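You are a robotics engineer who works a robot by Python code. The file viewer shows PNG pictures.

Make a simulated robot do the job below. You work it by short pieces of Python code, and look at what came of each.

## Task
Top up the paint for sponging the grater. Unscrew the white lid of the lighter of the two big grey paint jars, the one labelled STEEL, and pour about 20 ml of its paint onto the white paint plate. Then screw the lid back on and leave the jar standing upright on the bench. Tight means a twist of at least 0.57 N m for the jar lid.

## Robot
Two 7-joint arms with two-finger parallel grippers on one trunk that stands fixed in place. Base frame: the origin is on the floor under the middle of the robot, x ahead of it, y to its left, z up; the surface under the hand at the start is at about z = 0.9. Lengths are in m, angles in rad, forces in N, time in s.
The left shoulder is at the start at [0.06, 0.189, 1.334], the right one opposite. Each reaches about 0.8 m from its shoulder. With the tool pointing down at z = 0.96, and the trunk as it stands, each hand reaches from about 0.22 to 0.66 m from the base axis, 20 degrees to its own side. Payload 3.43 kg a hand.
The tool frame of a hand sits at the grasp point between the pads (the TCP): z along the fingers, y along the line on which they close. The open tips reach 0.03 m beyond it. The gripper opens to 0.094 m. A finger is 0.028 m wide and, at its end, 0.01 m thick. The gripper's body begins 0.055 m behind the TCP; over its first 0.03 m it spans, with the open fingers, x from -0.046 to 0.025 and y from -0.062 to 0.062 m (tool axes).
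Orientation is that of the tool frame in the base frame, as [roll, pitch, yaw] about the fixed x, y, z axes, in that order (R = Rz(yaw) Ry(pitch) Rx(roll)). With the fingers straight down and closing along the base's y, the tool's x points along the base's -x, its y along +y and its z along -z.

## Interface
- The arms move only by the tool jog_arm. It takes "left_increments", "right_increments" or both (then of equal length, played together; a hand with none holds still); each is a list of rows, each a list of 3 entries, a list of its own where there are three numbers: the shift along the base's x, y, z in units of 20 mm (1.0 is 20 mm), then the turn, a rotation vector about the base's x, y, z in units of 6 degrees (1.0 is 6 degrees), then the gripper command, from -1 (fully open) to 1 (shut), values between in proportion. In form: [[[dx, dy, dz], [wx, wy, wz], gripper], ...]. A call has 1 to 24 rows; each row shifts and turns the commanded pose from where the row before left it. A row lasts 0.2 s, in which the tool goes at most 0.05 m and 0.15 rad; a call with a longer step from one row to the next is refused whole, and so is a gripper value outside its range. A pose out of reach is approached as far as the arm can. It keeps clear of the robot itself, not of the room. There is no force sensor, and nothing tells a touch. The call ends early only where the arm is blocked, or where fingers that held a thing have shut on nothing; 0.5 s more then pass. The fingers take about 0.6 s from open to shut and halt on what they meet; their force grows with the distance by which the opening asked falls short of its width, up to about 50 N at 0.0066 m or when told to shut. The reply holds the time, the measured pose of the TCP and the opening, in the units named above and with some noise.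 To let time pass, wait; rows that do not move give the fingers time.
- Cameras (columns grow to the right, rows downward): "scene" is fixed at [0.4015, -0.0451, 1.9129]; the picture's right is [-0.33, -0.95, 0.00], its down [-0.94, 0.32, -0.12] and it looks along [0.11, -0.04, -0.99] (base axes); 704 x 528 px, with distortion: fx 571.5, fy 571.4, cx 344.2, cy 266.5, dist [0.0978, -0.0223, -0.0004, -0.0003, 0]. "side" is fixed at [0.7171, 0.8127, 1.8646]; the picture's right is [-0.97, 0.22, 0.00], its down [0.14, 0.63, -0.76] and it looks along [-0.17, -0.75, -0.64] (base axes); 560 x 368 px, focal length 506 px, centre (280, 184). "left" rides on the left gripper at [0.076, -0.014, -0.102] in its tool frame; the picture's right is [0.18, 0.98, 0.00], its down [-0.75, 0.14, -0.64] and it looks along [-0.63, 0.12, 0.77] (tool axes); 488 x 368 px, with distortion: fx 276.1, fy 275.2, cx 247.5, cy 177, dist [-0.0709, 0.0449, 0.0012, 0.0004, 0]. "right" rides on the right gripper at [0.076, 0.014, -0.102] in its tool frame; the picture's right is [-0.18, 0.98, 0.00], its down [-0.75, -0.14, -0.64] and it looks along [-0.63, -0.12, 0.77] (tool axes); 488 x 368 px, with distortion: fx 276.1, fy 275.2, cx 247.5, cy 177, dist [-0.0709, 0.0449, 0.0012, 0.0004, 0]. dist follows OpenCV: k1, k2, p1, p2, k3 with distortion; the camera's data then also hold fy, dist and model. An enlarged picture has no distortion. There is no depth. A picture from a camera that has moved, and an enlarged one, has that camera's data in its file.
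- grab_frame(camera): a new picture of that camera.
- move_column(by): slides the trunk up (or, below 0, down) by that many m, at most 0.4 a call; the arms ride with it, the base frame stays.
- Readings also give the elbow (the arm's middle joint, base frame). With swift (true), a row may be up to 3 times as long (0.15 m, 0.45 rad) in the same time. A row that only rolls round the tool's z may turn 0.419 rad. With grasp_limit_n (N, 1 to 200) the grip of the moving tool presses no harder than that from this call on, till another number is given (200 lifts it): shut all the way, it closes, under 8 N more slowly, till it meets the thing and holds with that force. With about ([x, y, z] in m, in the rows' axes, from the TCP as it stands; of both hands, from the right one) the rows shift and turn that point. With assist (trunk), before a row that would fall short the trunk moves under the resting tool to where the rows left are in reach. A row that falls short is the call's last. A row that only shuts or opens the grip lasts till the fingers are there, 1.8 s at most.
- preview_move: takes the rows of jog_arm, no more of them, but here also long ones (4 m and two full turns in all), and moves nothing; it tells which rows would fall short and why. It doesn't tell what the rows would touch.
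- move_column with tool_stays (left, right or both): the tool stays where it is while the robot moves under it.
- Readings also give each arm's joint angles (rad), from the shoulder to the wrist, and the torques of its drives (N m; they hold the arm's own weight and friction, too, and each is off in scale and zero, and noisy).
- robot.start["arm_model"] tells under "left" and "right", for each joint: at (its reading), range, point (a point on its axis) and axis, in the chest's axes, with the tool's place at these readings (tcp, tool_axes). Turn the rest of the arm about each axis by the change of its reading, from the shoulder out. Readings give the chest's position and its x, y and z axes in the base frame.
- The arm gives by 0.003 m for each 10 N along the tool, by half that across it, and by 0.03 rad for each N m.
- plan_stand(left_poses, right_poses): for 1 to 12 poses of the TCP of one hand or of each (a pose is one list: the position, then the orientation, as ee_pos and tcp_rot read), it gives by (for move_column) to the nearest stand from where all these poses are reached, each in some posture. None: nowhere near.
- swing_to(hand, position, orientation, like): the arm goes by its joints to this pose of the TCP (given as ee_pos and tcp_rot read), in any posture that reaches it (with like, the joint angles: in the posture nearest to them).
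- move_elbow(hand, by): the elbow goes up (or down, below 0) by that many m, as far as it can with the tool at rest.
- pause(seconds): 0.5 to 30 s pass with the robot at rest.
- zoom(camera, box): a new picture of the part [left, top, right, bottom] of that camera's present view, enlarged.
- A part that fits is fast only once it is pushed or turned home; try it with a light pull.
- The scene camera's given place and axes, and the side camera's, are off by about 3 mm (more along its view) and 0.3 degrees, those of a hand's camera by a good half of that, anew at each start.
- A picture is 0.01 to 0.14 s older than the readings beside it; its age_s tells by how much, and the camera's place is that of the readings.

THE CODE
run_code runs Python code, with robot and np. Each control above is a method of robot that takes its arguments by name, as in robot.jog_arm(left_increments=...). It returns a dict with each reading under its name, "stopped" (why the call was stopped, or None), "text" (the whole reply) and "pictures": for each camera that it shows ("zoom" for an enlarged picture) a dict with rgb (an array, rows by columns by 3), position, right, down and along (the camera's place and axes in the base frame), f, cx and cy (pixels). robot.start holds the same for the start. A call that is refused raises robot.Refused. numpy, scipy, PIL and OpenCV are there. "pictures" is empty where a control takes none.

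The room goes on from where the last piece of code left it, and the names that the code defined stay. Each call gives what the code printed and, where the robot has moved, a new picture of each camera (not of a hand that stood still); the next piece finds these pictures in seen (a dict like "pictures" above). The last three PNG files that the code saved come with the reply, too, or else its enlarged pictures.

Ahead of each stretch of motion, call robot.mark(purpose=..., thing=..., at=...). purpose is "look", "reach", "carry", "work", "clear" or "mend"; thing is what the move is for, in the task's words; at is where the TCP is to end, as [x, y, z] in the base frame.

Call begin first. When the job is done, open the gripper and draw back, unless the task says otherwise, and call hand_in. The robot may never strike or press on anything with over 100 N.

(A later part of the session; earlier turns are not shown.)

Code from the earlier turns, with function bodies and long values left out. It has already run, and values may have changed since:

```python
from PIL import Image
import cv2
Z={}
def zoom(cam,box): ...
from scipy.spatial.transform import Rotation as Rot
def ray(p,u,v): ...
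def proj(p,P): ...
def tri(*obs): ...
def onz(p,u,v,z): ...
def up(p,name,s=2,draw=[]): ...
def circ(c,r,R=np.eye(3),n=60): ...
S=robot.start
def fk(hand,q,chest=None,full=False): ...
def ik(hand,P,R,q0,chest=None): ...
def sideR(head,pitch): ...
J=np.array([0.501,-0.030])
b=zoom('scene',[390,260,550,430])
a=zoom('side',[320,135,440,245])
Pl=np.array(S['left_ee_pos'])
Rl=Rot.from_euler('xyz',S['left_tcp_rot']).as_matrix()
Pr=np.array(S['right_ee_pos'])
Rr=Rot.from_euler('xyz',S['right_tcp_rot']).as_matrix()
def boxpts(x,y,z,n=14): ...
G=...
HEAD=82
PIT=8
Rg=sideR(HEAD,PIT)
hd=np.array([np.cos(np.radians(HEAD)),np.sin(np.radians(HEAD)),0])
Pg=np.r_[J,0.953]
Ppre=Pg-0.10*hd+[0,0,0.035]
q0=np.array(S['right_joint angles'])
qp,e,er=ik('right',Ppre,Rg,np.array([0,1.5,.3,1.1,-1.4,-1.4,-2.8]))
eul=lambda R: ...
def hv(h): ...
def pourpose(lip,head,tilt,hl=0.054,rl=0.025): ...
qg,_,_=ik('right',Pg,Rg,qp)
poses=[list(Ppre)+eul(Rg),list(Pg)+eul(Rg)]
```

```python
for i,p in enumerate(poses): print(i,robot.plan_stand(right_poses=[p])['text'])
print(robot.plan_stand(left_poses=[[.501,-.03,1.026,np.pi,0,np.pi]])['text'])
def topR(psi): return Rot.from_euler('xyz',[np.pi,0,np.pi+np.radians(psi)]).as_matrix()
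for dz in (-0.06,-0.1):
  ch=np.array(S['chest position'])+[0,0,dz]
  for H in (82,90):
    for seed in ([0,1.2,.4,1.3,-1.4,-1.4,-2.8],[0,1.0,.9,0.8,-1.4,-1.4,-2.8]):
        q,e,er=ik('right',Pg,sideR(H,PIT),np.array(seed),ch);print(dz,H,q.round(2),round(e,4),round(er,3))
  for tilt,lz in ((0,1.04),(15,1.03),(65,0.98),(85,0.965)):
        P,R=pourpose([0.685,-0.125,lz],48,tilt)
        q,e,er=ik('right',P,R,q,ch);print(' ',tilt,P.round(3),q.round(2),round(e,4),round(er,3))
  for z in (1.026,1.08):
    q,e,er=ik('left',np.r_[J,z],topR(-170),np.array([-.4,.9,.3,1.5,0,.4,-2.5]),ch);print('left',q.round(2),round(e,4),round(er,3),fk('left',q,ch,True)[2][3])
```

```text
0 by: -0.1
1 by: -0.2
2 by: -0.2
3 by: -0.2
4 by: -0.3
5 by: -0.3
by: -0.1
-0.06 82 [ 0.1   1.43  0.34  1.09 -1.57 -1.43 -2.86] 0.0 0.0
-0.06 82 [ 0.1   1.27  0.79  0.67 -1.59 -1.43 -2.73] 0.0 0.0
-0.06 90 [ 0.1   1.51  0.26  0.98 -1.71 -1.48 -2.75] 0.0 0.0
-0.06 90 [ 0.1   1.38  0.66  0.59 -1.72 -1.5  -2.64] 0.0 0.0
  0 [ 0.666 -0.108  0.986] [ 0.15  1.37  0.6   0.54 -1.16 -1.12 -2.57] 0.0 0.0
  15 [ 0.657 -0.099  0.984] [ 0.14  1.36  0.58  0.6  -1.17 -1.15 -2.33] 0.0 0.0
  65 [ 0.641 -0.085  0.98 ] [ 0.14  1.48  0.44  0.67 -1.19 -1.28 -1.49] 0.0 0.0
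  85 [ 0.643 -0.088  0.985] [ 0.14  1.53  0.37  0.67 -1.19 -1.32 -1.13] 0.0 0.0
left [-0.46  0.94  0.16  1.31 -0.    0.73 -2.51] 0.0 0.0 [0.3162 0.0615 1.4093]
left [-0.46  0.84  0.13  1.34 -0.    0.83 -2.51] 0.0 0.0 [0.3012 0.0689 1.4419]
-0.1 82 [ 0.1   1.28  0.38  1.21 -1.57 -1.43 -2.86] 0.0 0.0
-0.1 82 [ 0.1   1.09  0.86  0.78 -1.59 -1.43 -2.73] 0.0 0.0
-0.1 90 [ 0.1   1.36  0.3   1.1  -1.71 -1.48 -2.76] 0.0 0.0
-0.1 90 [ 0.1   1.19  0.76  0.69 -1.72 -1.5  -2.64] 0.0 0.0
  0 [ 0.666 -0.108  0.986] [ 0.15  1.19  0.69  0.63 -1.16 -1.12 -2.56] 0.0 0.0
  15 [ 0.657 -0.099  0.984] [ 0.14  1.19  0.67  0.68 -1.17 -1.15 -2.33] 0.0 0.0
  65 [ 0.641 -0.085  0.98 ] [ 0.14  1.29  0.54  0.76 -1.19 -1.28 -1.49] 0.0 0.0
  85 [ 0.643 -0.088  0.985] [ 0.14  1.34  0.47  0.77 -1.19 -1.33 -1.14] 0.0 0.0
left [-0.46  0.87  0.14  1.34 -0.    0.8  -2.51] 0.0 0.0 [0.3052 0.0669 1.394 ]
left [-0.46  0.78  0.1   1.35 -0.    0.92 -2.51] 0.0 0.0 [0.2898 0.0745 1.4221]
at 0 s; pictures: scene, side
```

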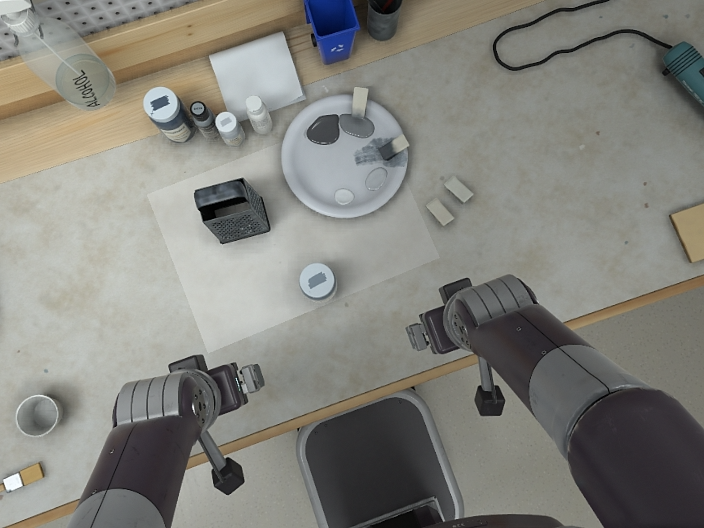

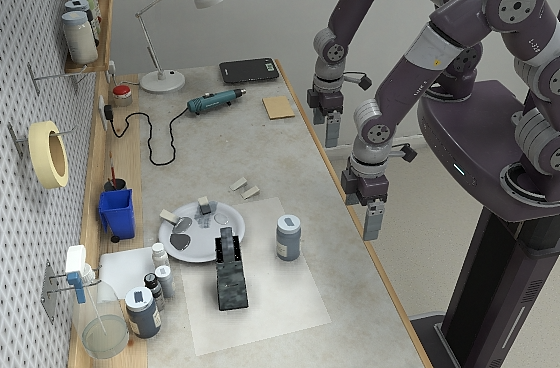

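```python
HEAD=84;Rg=sideR(HEAD,PIT);hd=hv(HEAD)
Ppre=Pg-0.10*hd+[0,0,0.03]
robot.mark(purpose='reach',thing='STEEL paint jar',at=Pg.tolist())
r=robot.move_column(by=-0.08);print(r['text'])
ch=np.array(r['chest position']);q0=np.array(r['right_joint angles'])
qp,e,er=ik('right',Ppre,Rg,np.array([0.3,1.2,.6,0.95,-1.8,-1.5,-2.75]),ch);print(qp,e,er)
ok=True
for s in np.linspace(0,1,11):
    P,R,pts=fk('right',q0+(qp-q0)*s,ch,full=True)
    tips=np.array([P+R@[0,y,.03] for y in (-.057,.057)])
    print(round(s,1),P.round(3),tips[:,2].min().round(3),tips[:,1].max().round(3))
```

```text
t: 1.5
left_ee_pos: [0.392, 0.1334, 1.0978]
left_tcp_rot: [3.141, -0.002, 3.141]
left_gripper_width: 0.0941
left_joint angles: [-0.166, 0.347, 0.206, 2.054, 0.0, 0.534, 0.164]
left_joint torques: [1.79, -5.92, -8.77, -4.63, 0.05, -0.06, -0.16]
left_elbow: [0.2239, 0.1587, 1.5178]
right_ee_pos: [0.3716, -0.1797, 1.0953]
right_tcp_rot: [-3.141, -0.002, 3.141]
right_gripper_width: 0.0942
right_joint angles: [-0.026, 0.267, 0.284, 2.107, 0.0, 0.485, 0.028]
right_joint torques: [-0.39, -10.13, -6.04, -1.87, 0.01, -0.08, 0.05]
right_elbow: [0.212, -0.1855, 1.5236]
trunk travel left (down, up): [-0.826, 0.164]
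chest position: [0.0014, 0.0007, 1.2525]
chest axes: [[1.0, 0.0, -0.001], [0.0, 1.0, 0.0001], [0.001, -0.0001, 1.0]]
[ 0.3363  1.1832  0.5952  0.956  -1.8382 -1.5332 -2.7457] 8.297383150562467e-07 3.7716557583066065e-06
0.0 [ 0.37  -0.18   1.095] 1.065 -0.123
0.1 [ 0.436 -0.202  1.079] 1.042 -0.152
0.2 [ 0.497 -0.214  1.067] 1.021 -0.178
0.3 [ 0.549 -0.216  1.058] 1.003 -0.199
0.4 [ 0.587 -0.207  1.049] 0.989 -0.196
0.5 [ 0.611 -0.192  1.04 ] 0.979 -0.156
0.6 [ 0.617 -0.173  1.029] 0.972 -0.119
0.7 [ 0.606 -0.153  1.018] 0.969 -0.092
0.8 [ 0.58  -0.138  1.005] 0.969 -0.079
0.9 [ 0.54  -0.129  0.993] 0.972 -0.081
1.0 [ 0.491 -0.129  0.983] 0.979 -0.094
at 2 s; pictures: scene, right, left, side
```

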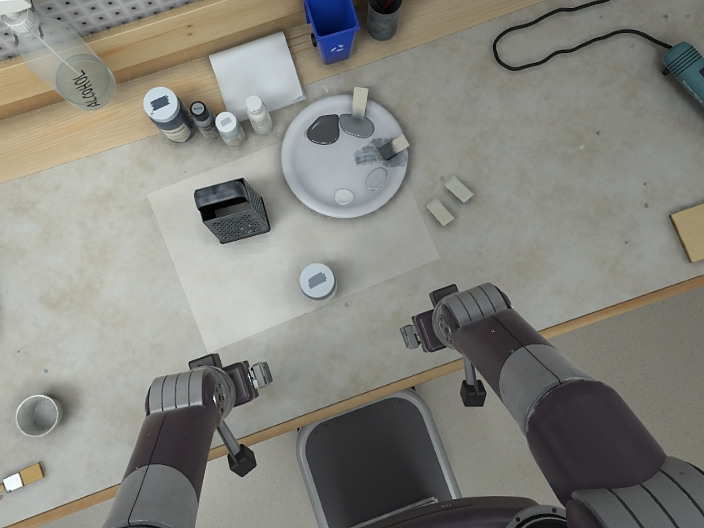

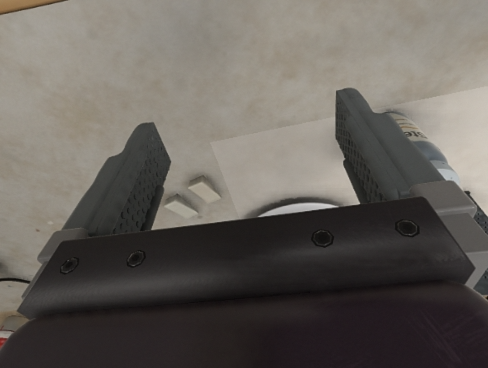

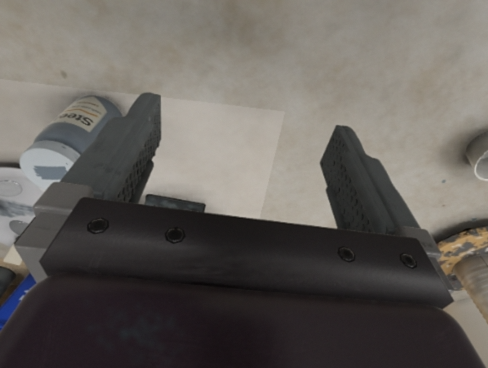

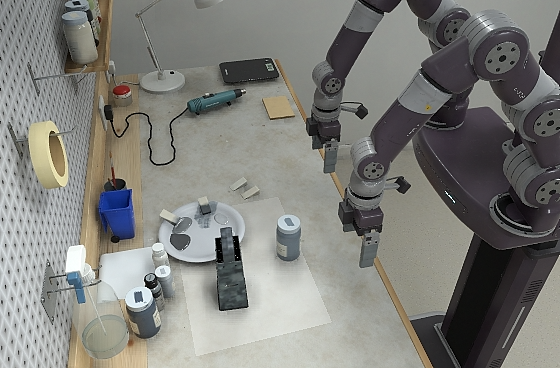

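```python
Ppre=Pg-0.118*hd+[0,0,0.032]
qp,e,er=ik('right',Ppre,Rg,qp,ch)
r=robot.swing_to(hand='right',position=Ppre.tolist(),orientation=eul(Rg),like=qp.tolist());print(r['text'])
def pose(r,h): return np.array(r[h+'_ee_pos']),Rot.from_euler('xyz',r[h+'_tcp_rot']).as_matrix()
P,R=pose(r,'right');print(P-Ppre,Rot.from_matrix(R@Rg.T).as_rotvec())
```

```text
t: 4.9
left_ee_pos: [0.3919, 0.133, 1.098]
left_tcp_rot: [3.141, -0.002, 3.141]
left_gripper_width: 0.0941
left_joint angles: [-0.166, 0.37, 0.168, 2.079, 0.0, 0.525, 0.166]
left_joint torques: [1.38, -5.87, -8.45, -4.17, 0.03, 0.01, -0.06]
left_elbow: [0.2266, 0.1579, 1.5195]
right_ee_pos: [0.4883, -0.1481, 0.9845]
right_tcp_rot: [-3.124, -1.432, 1.443]
right_gripper_width: 0.0942
right_joint angles: [0.375, 1.18, 0.588, 0.96, -1.871, -1.55, -2.744]
right_joint torques: [-0.03, -16.66, -6.87, -1.2, 0.49, -0.79, 0.01]
right_elbow: [0.3338, -0.298, 1.2459]
trunk travel left (down, up): [-0.826, 0.164]
chest position: [0.0033, -0.0007, 1.2539]
chest axes: [[1.0, 0.0, -0.0019], [0.0, 1.0, 0.0006], [0.0019, -0.0006, 1.0]]
[-0.0004 -0.0007 -0.0005] [ 0.0011  0.0023 -0.0057]
at 5 s; pictures: scene, right, side
```

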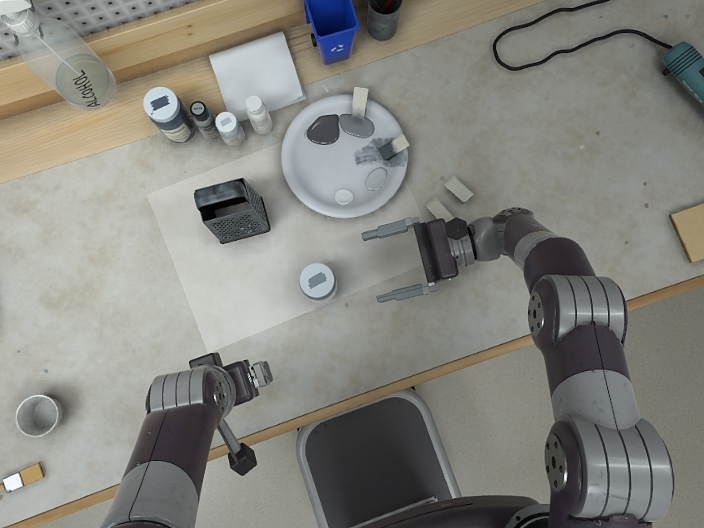

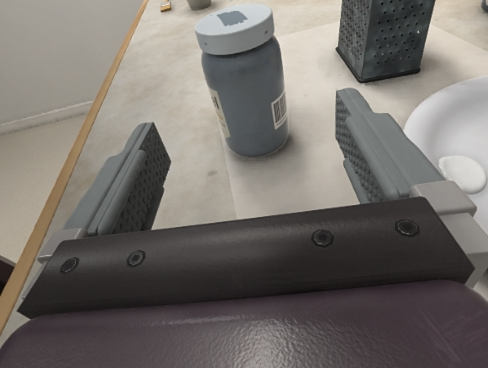

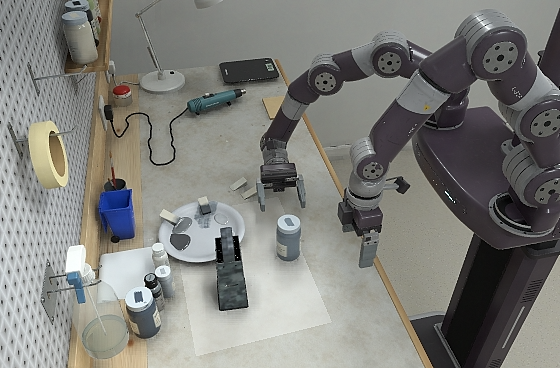

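```python
Z['rj2']=zoom('right',[140,0,360,165]);Z['sf']=zoom('scene',[290,205,440,318]);Z['df']=zoom('side',[230,170,340,270])
P1,R1=pose(r,'right')
def jard(c,z0=0.899): return [(circ([*c,z0+.110],.0275),(255,0,0)),(circ([*c,z0+.096],.0275),(255,255,0)),(circ([*c,z0+.08],.0305),(0,255,0)),(circ([*c,z0+.003],.0305),(0,0,255))]
fing=[(P1+g@R1.T,c) for g,c in G[2:4]]
up(Z['rj2'],'a.png',2.5,jard(J));up(Z['sf'],'b.png',1.8,jard(J)+fing);up(Z['df'],'c.png',2.5,jard(J)+fing)
```

```text
right [140, 0, 360, 165] 595.2 238.4 396.2 (372, 488, 3)
scene [290, 205, 440, 318] 2656.6 255.6 285.6 (525, 704, 3)
side [230, 170, 340, 270] 1860.4 261.6 51.5 (368, 560, 3)
at 5 s; pictures: a.png, b.png, c.png
```

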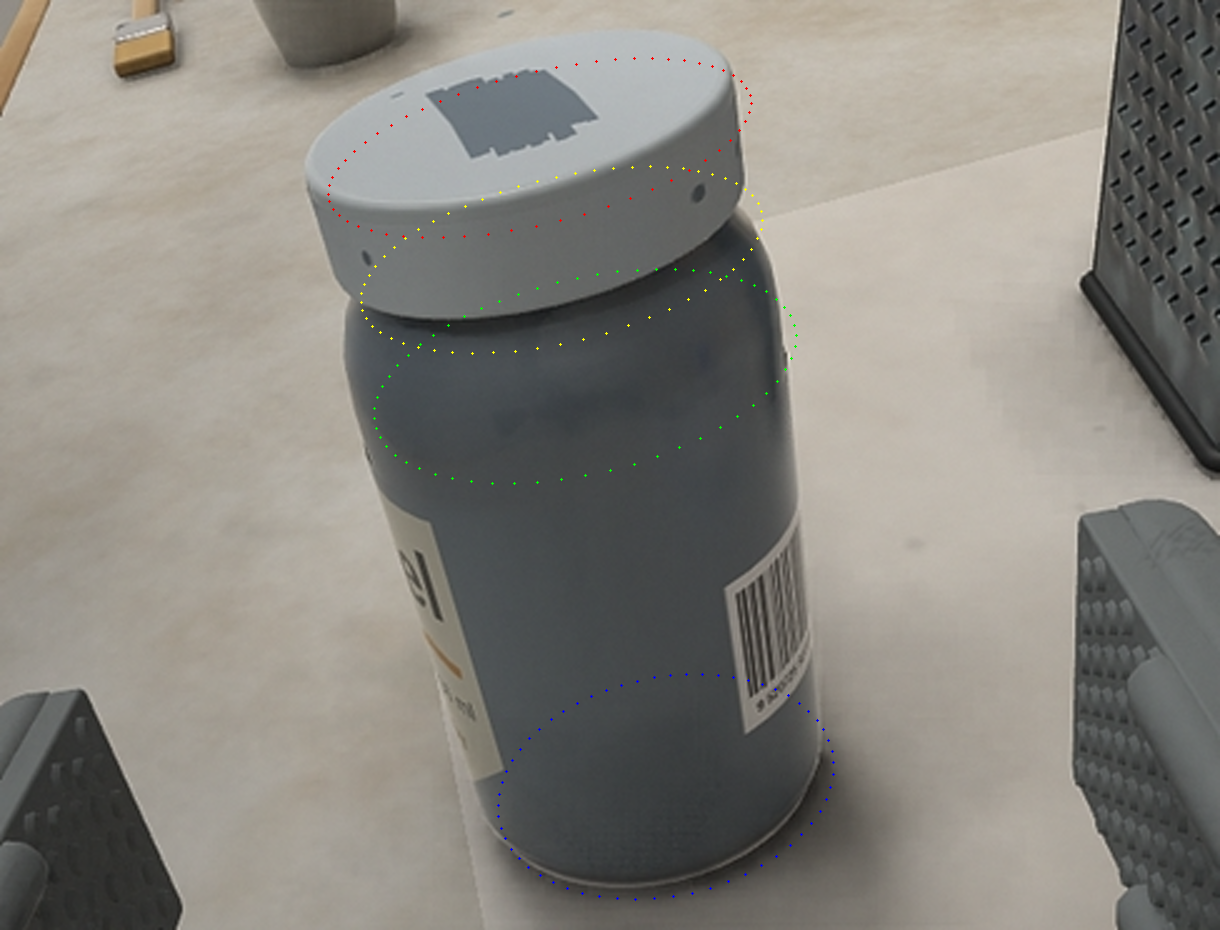

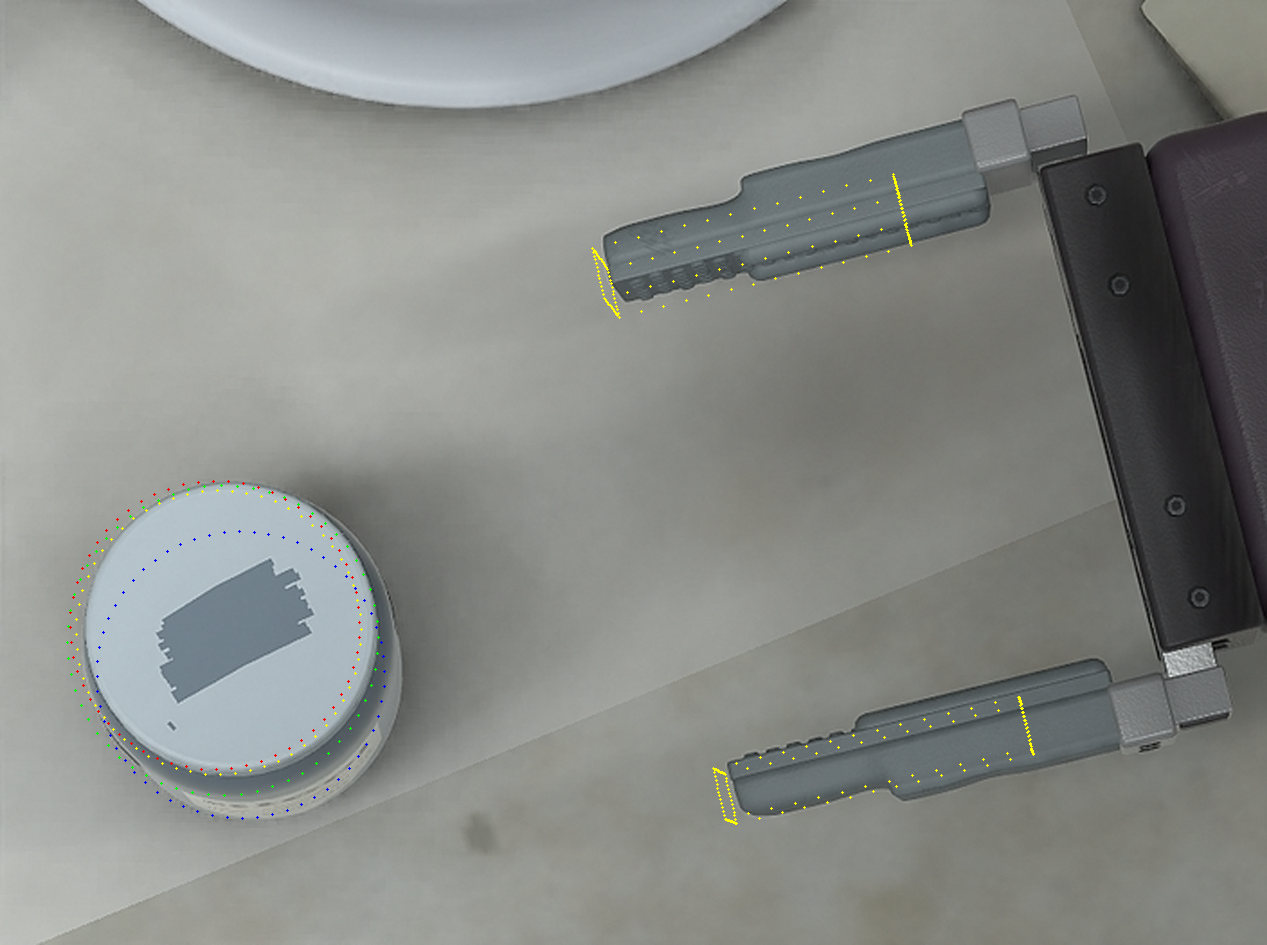

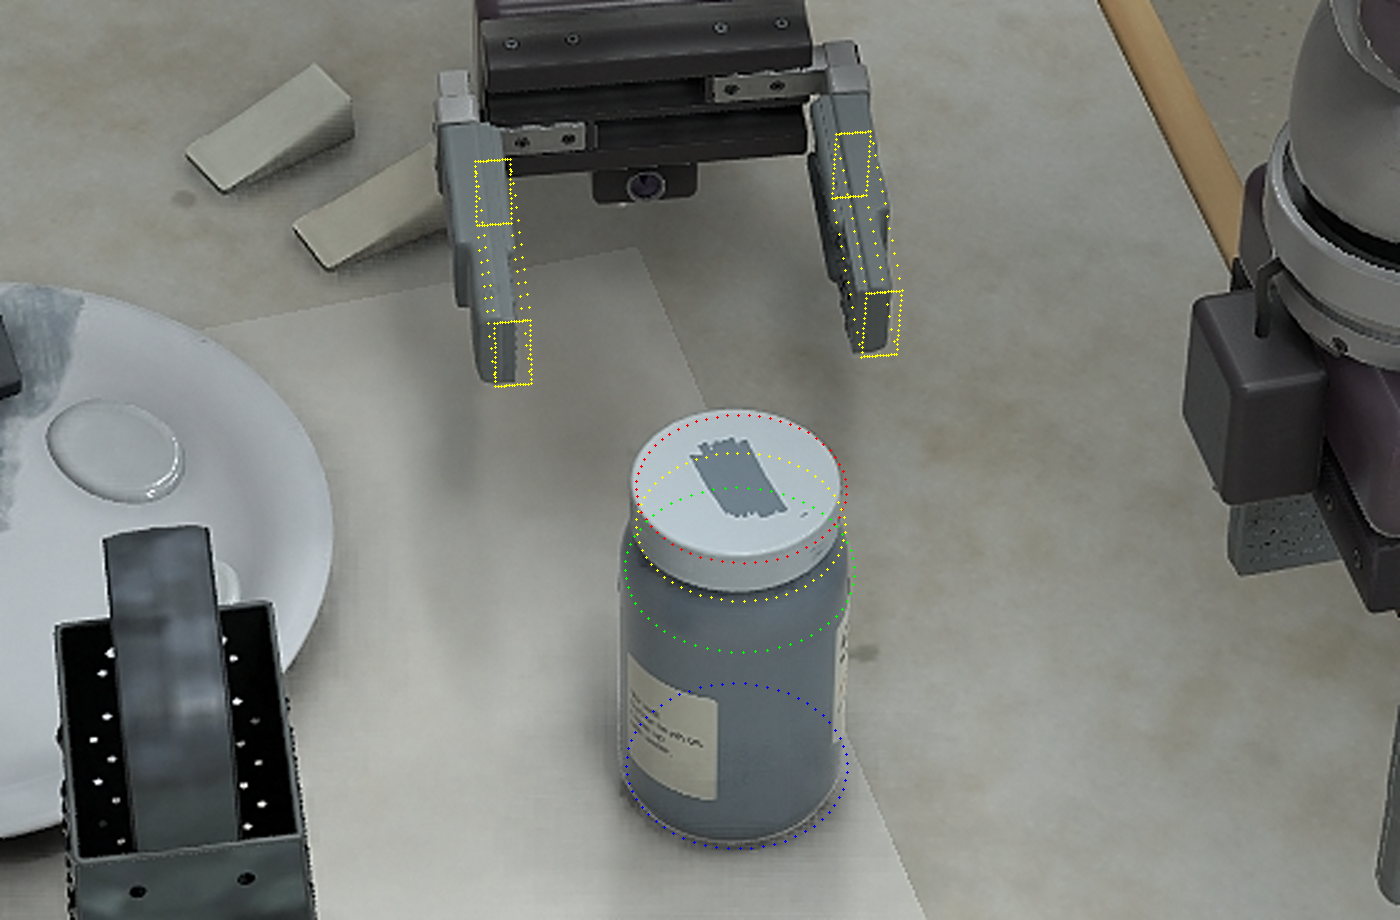

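```python
J=np.array([0.4987,-0.0298]);Pg=np.r_[J,0.958]
CMD={'right':[Ppre.copy(),Rg.copy(),-1.],'left':[np.array([0.3918,0.133,1.098]),pose(r,'left')[1],-1.]}
gw=lambda w:float(np.clip(1-2*w/0.094,-1,1))
def rows(hand,path):
    P,R,g=CMD[hand];out=[]
    for p,rr,gg in path:
        out.append([((p-P)/0.02).tolist(),(Rot.from_matrix(rr@R.T).as_rotvec()/np.radians(6)).tolist(),float(gg)]);P,R=p,rr
    return out
def rep(r):
    print('t',r['t'],'stopped',r['stopped'],'chest',r['chest position'])
    for h in ('left','right'):
        P,R=pose(r,h);print(h,P,'err mm',((P-CMD[h][0])*1000).round(1),'rot deg',np.degrees(Rot.from_matrix(R@CMD[h][1].T).as_rotvec()).round(2),'w',r[h+'_gripper_width'],'\n   q',r[h+'_joint angles'],'tq',r[h+'_joint torques'])
def prev(left=None,right=None):
    kw={h+'_increments':rows(h,p) for h,p in (('left',left),('right',right)) if p}
    t=robot.preview_move(**kw)['text'];print(t);return t
def go(left=None,right=None,quiet=False,**k):
    global r
    kw={h+'_increments':rows(h,p) for h,p in (('left',left),('right',right)) if p}
    r=robot.jog_arm(**kw,**k)
    for h,p in (('left',left),('right',right)):
        if p: CMD[h]=[np.array(p[-1][0]),np.array(p[-1][1]),p[-1][2]]
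    if not quiet or r['stopped']: rep(r)
    return r
sm=lambda s:(lambda s:s*s*(3-2*s))(np.clip(s,0,1))
def trap(n,k=2):
    v=np.minimum(np.minimum(np.arange(1,n+1),np.arange(n,0,-1)),k).astype(float);return np.cumsum(v)/v.sum()
N=24;PL0=CMD['left'][0];PL1=np.r_[J,1.056]
L=[(PL0+(PL1-PL0)*np.array([sm((i+1)/N),sm((i+1)/N),sm(((i+1)/N-.3)/.7)]),topR(-179*s),gw(0.094-0.018*min(1,(i+1)/4))) for i,s in enumerate(trap(N,2))]
Rr_=[(Ppre+(Pg-Ppre)*np.array([sm((i+1)/14),sm((i+1)/14),sm((i+1)/10)]),Rg,-1 if i<16 else [gw(.08),gw(.07),gw(.062),gw(.056),1,1,1,1][i-16]) for i in range(N)]
t=prev(L,Rr_)
```

```text
every row is in reach
at 5 s; pictures: scene, side
```

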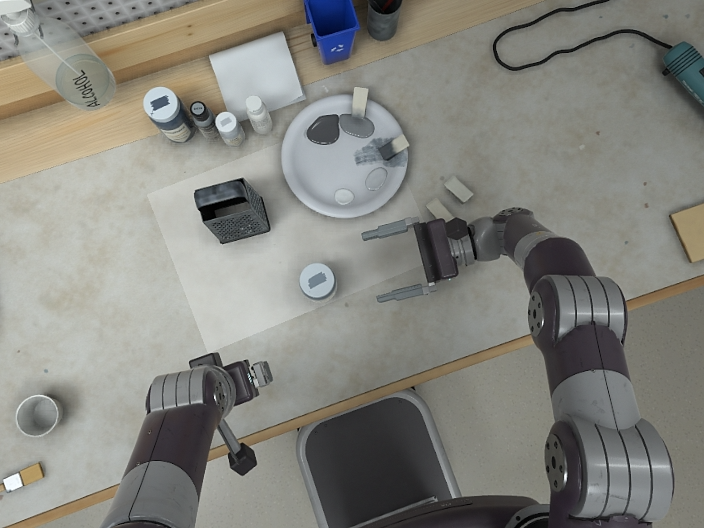

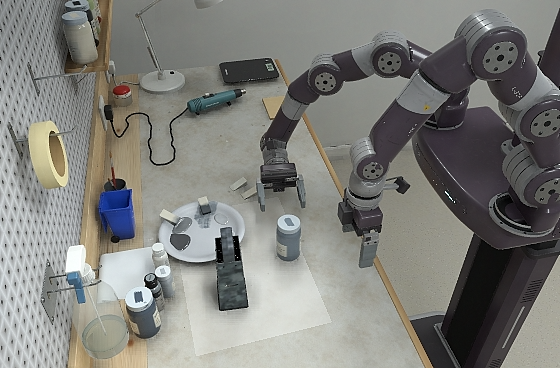

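```python
JC=np.r_[J,0.956]   # point on the jar's axis that is gripped
Pg=JC+0.006*Rg[:,2]
Rr_=[(Ppre+(Pg-Ppre)*np.array([sm((i+1)/14),sm((i+1)/14),sm((i+1)/10)]),Rg,-1 if i<16 else [gw(.08),gw(.07),gw(.062),gw(.056),1,1,1,1][i-16]) for i in range(N)]
robot.mark(purpose='reach',thing='STEEL paint jar and its white lid',at=Pg.tolist())
go(L,Rr_);
```

```text
t 10.9 stopped None chest [0.0038, -0.0008, 1.2539]
left [ 0.4966 -0.0303  1.0558] err mm [-2.1 -0.5 -0.2] rot deg [0.03 0.23 0.15] w 0.076 
   q [-0.464, 0.853, 0.075, 1.41, 0.0, 0.806, -2.656] tq [1.52, -9.79, -11.02, -5.49, 0.06, -0.08, -0.2]
right [ 0.4989 -0.023   0.9556] err mm [-0.4  0.9  0.4] rot deg [ 0.19  0.2  -0.27] w 0.0647 
   q [0.087, 1.234, 0.628, 0.932, -1.599, -1.433, -2.787] tq [-0.07, -16.7, -6.67, -1.22, 0.46, -0.85, -0.02]
at 11 s; pictures: scene, right, left, side
```

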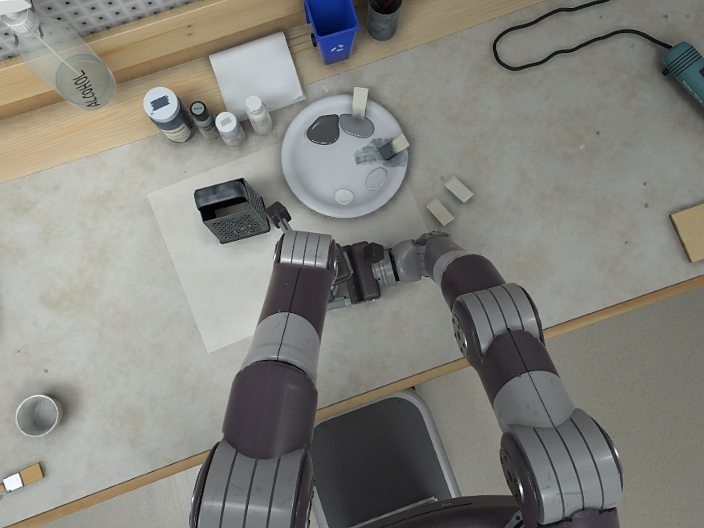

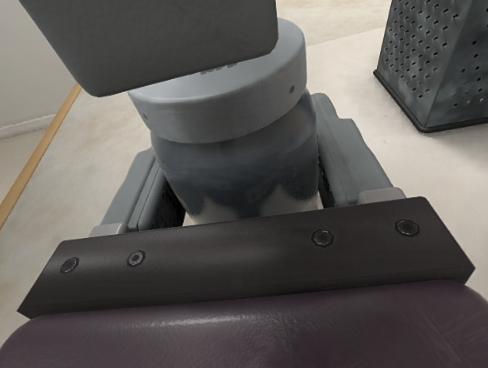

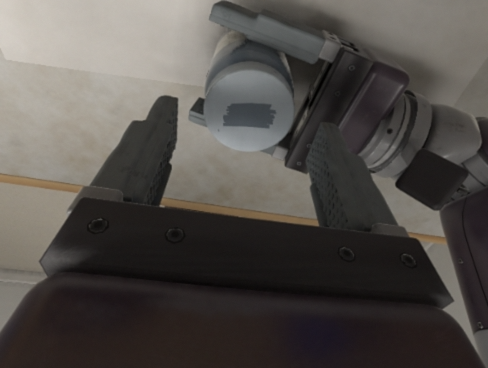

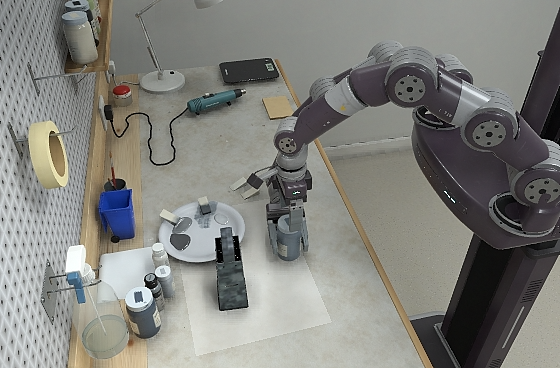

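```python
Z['l3']=zoom('left',[130,10,370,190]);Z['d3']=zoom('side',[235,185,345,270]);Z['r3']=zoom('right',[80,0,380,230])
P1,R1=pose(r,'left');P2,R2=pose(r,'right')
def fings(P,R,w): return [(P+boxpts([-.014,.014],[s*w/2,s*(w/2+.01)],[0,.03])@R.T,(255,0,255)) for s in (1,-1)]
dr=jard(J,0.9)+fings(P1,R1,.076)+fings(P2,R2,.0647)
up(Z['l3'],'a.png',2.5,dr);up(Z['d3'],'b.png',2.5,dr);up(Z['r3'],'c.png',2.5,dr)
```

```text
left [130, 10, 370, 190] 545.8 238.9 343.7 (372, 488, 3)
side [235, 185, 345, 270] 2188.7 236.7 -4.3 (368, 560, 3)
right [80, 0, 380, 230] 432.7 272.5 287.2 (372, 488, 3)
at 11 s; pictures: a.png, b.png, c.png
```

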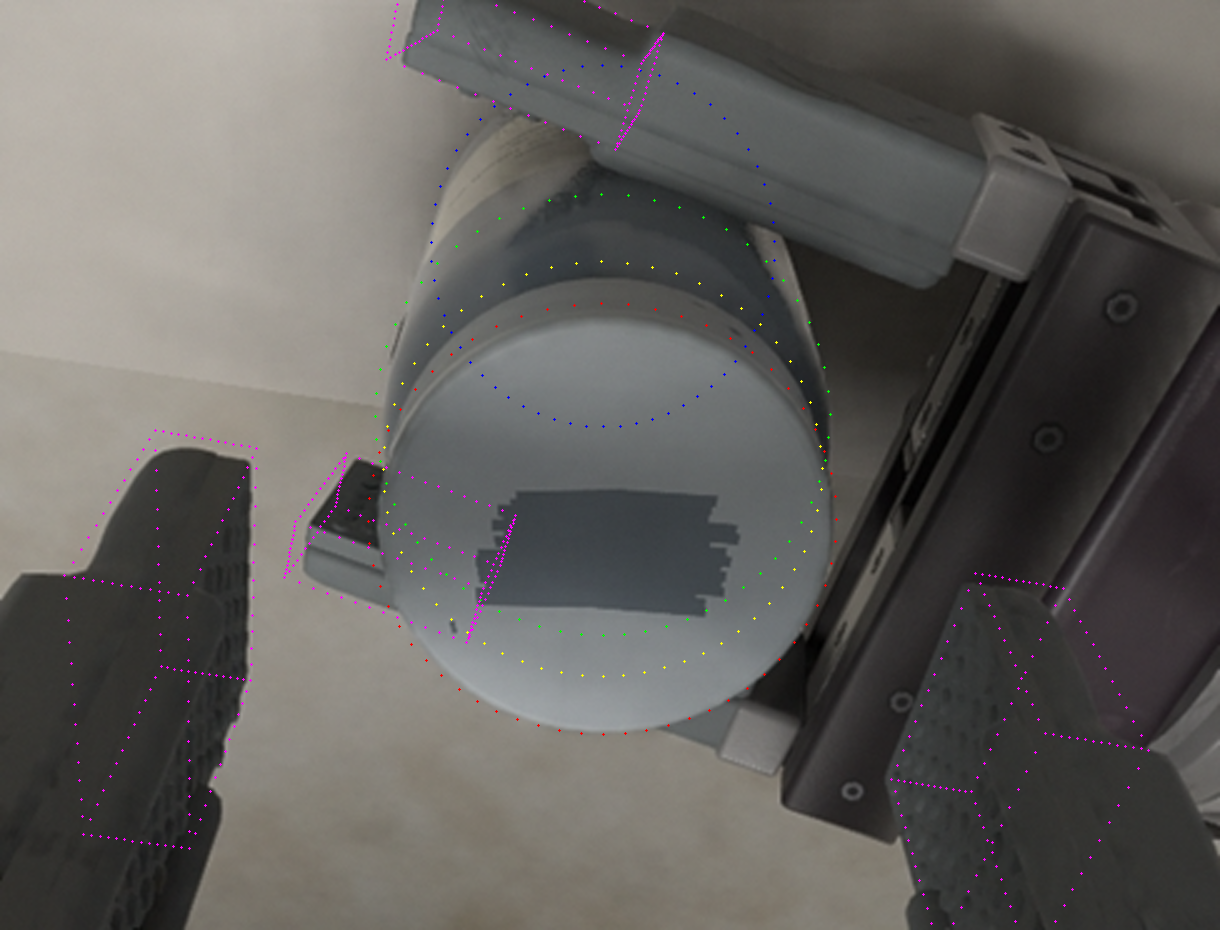

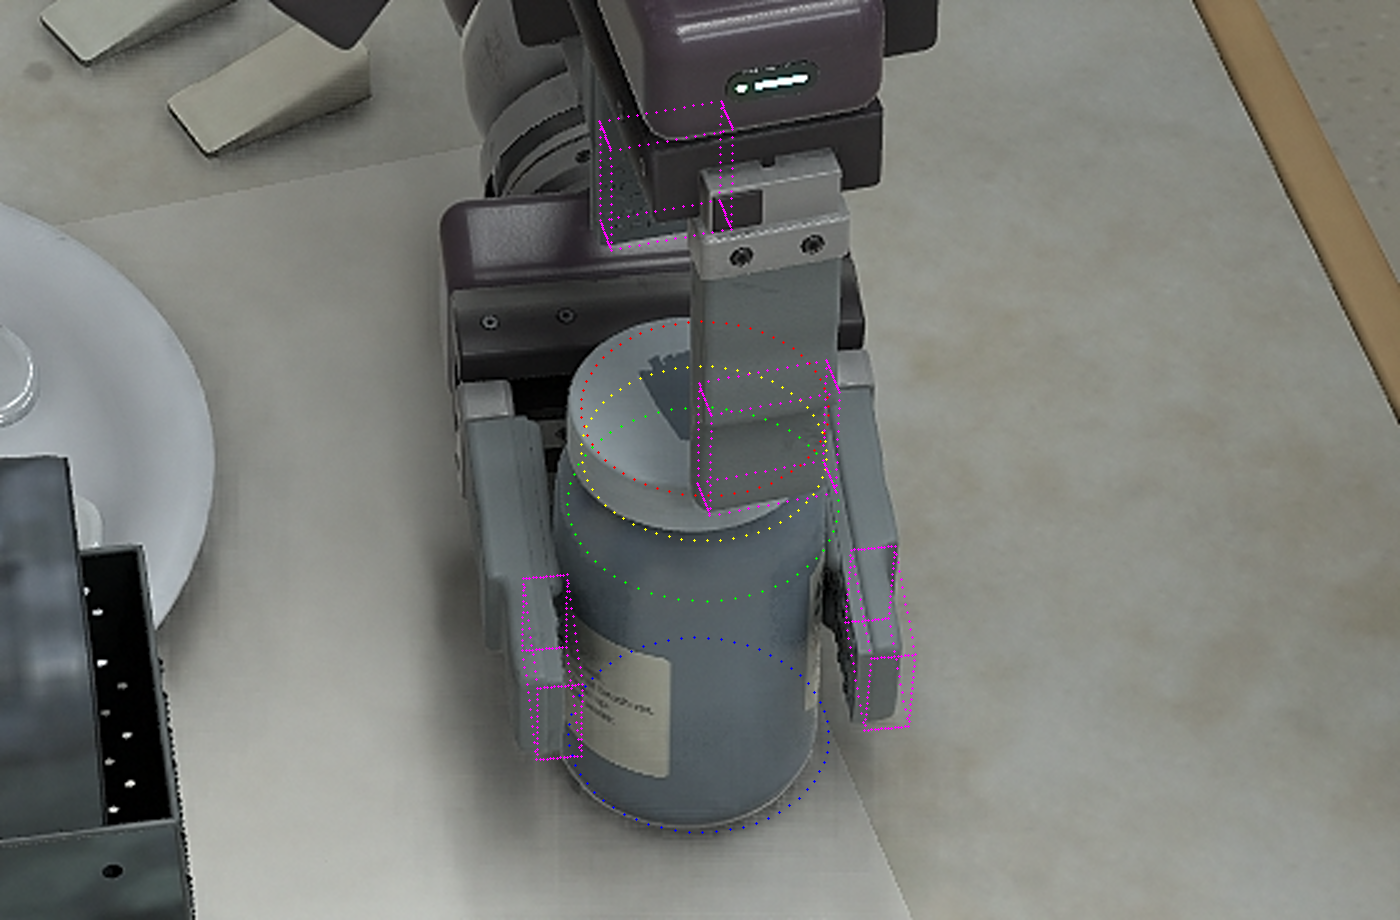

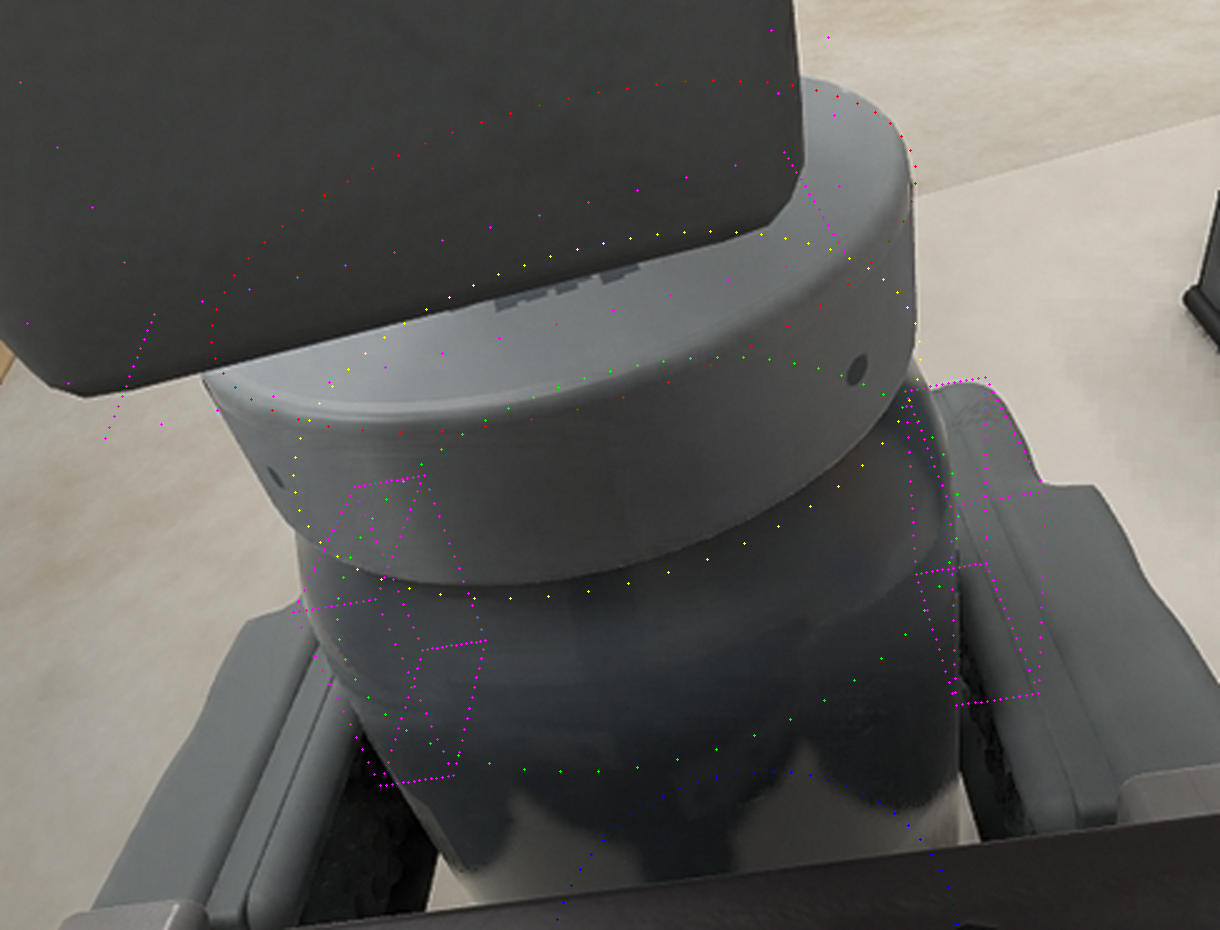

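```python
g=robot.grab_frame(camera='left');print(g.keys(),g['text'])
def campose(h,n=6):
    Ps=[];Rs=[]
    sgn=-1 if h=='left' else 1
    for i in range(n):
        p=robot.grab_frame(camera=h)['pictures'][h]
        Ps.append(p['position']);Rs.append(np.c_[p['right'],p['down'],p['along']])
    return np.array(Ps),np.array(Rs)
Ps,Rs=campose('left');print(Ps, P1+R1@[.076,-.014,-.102])
print(fk('left',r['left_joint angles'],np.array(r['chest position']))[0])
```

```text
dict_keys(['stopped', 'text', 'taken', 'pictures']) taken
[[ 0.5726 -0.0145  1.1572]
 [ 0.5726 -0.0145  1.1572]
 [ 0.5726 -0.0145  1.1572]
 [ 0.5726 -0.0145  1.1572]
 [ 0.5726 -0.0145  1.1572]
 [ 0.5726 -0.0145  1.1572]] [ 0.5727 -0.0148  1.1575]
[ 0.4962 -0.0293  1.0584]
at 11 s; pictures: none, as the robot has not moved
```

```python
PL0=CMD['left'][0].copy();PL1=np.array([J[0]+0.0017,J[1]+0.0003,1.0275]);RL=topR(-179)
L=[(PL0+(PL1-PL0)*sm((i+1)/5),RL,gw(.076)) for i in range(5)]+[(PL1,RL,g) for g in (gw(.068),gw(.06),gw(.054),1,1)]
robot.mark(purpose='reach',thing='white lid',at=PL1.tolist())
go(L);
Z['l4']=zoom('left',[130,50,370,230]);Z['d4']=zoom('side',[235,185,345,270]);Z['r4']=zoom('right',[80,0,380,230])
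```

```text
t 14.0 stopped None chest [0.0039, -0.0005, 1.253]
left [ 0.4986 -0.0292  1.0265] err mm [-1.8  0.3 -1. ] rot deg [-0.21  0.05  0.2 ] w 0.0539 
   q [-0.461, 0.902, 0.099, 1.391, 0.003, 0.744, -2.663] tq [2.28, -9.66, -10.41, -4.54, -0.13, 0.74, -0.2]
right [ 0.4988 -0.0225  0.9557] err mm [-0.5  1.4  0.5] rot deg [-0.17  0.12 -0.21] w 0.0647 
   q [0.086, 1.229, 0.63, 0.934, -1.599, -1.429, -2.791] tq [1.2, -16.58, -6.76, -1.31, 0.68, -0.7, 0.04]
left [130, 50, 370, 230] 548.4 238.9 262.3 (372, 488, 3)
side [235, 185, 345, 270] 2188.7 236.7 -4.3 (368, 560, 3)
right [80, 0, 380, 230] 432.7 272.5 287.2 (372, 488, 3)
at 14 s; pictures: scene, left, side, 048_zoom.png, 049_zoom.png, 050_zoom.png
```

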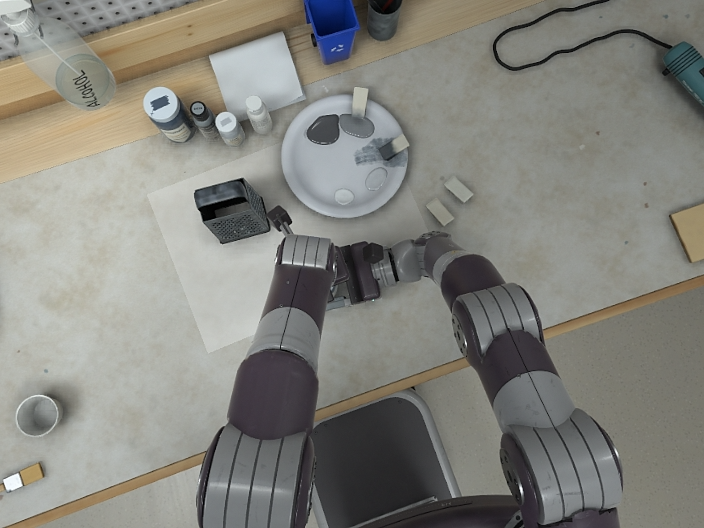

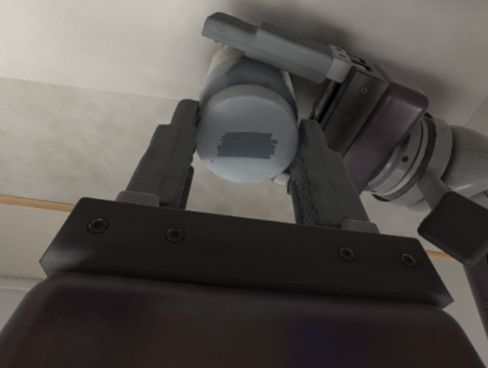

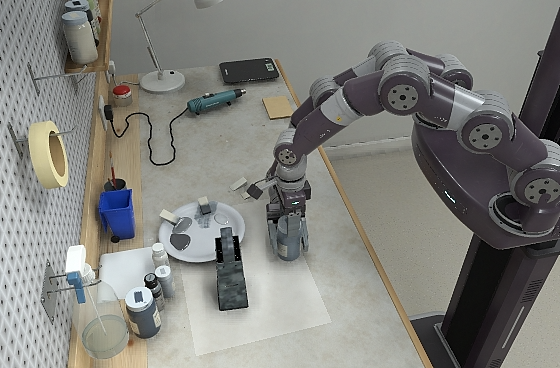

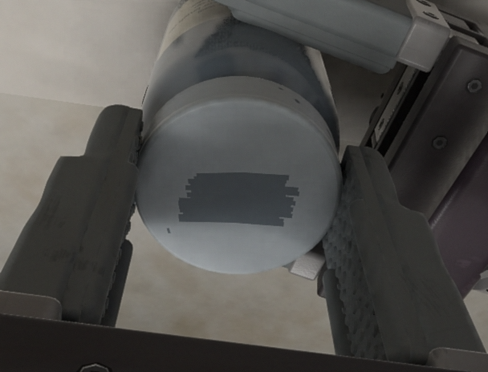

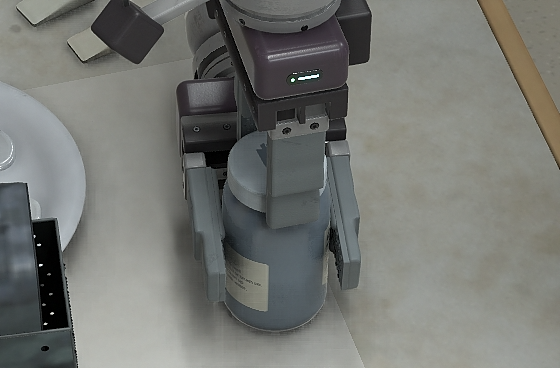

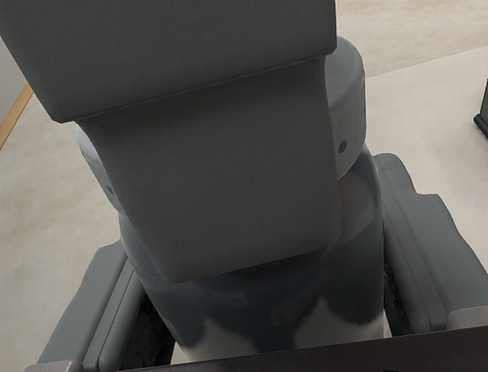

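```python
PLID=CMD['left'][0].copy();PSI0=-179.
def lidpath(angs,pitch=0.003,dz=0): return [(PLID+[0,0,pitch*a/360+dz],topR(PSI0+a),1) for a in angs]
robot.mark(purpose='work',thing='white lid',at=PLID.tolist())
go(lidpath([2,5,9,15,24,36,50,64,78,87]));
Z['l5']=zoom('left',[130,50,370,230]);Z['d5']=zoom('side',[235,185,345,270]);Z['r5']=zoom('right',[80,0,380,230])
```

```text
t 16.5 stopped None chest [0.0041, -0.0004, 1.253]
left [ 0.4987 -0.0298  1.0279] err mm [-1.7 -0.3 -0.3] rot deg [-0.22  0.16 -0.17] w 0.0539 
   q [-0.459, 0.892, 0.122, 1.374, 0.007, 0.75, -1.154] tq [0.18, -9.71, -11.48, -5.68, 0.22, 0.13, -0.08]
right [ 0.4991 -0.0234  0.9556] err mm [-0.2  0.5  0.4] rot deg [0.28 0.04 0.02] w 0.0629 
   q [0.089, 1.237, 0.625, 0.927, -1.604, -1.438, -2.787] tq [-0.57, -17.64, -6.81, -1.26, 0.73, -0.79, 0.01]
left [130, 50, 370, 230] 548.4 238.9 262.3 (372, 488, 3)
side [235, 185, 345, 270] 2188.7 236.7 -4.3 (368, 560, 3)
right [80, 0, 380, 230] 432.7 272.5 287.2 (372, 488, 3)
at 16 s; pictures: scene, left, side, 053_zoom.png, 054_zoom.png, 055_zoom.png
```

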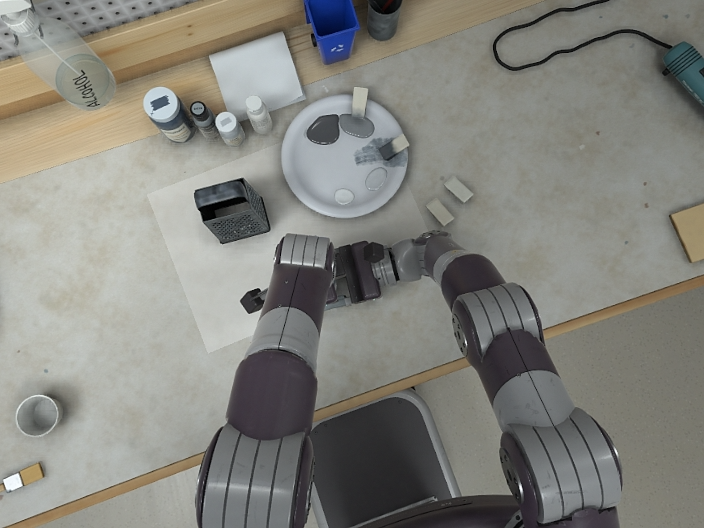

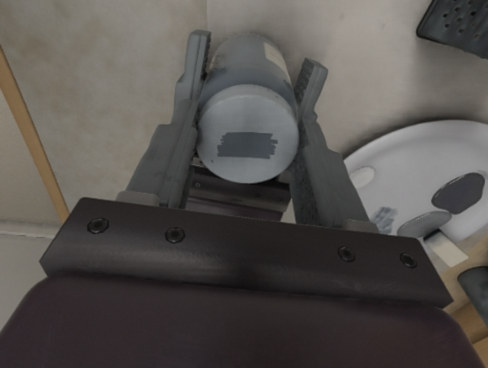

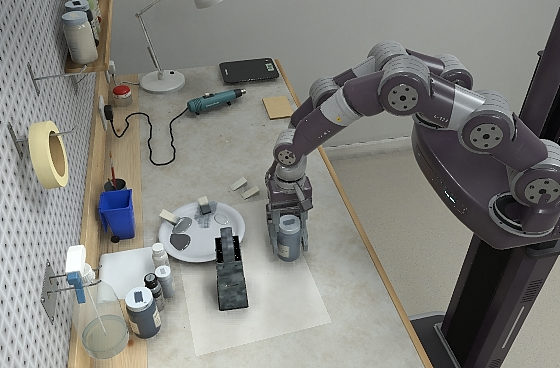

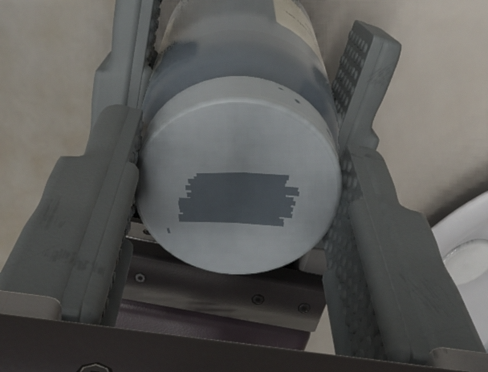

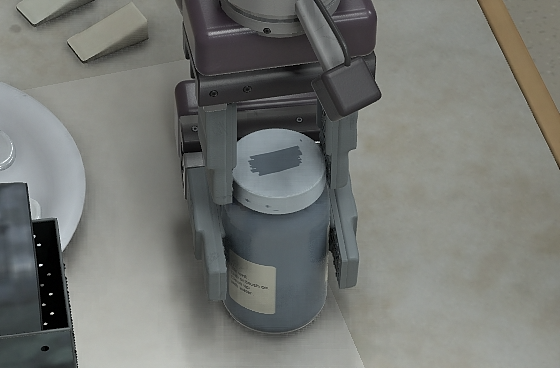

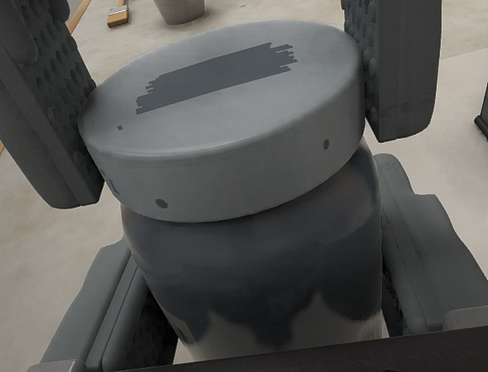

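```python
Image.fromarray(cv2.resize(np.hstack([Z['d4']['rgb'][100:350,170:380],Z['d5']['rgb'][100:350,170:380]]),None,fx=3.5,fy=3.5,interpolation=cv2.INTER_CUBIC)).save('b.png')
def lidd(c,z): return [(circ([*c,z],.0275),(255,0,0)),(circ([*c,z-.0145],.0275),(255,255,0))]
up(Z['r3'],'a.png',2.5,lidd(J+[-.0003,0.0003],1.0115));up(Z['r5'],'c.png',2.5,lidd(J+[-.0003,0.0003],1.0115))
```

```text
at 16 s; pictures: b.png, a.png, c.png
```

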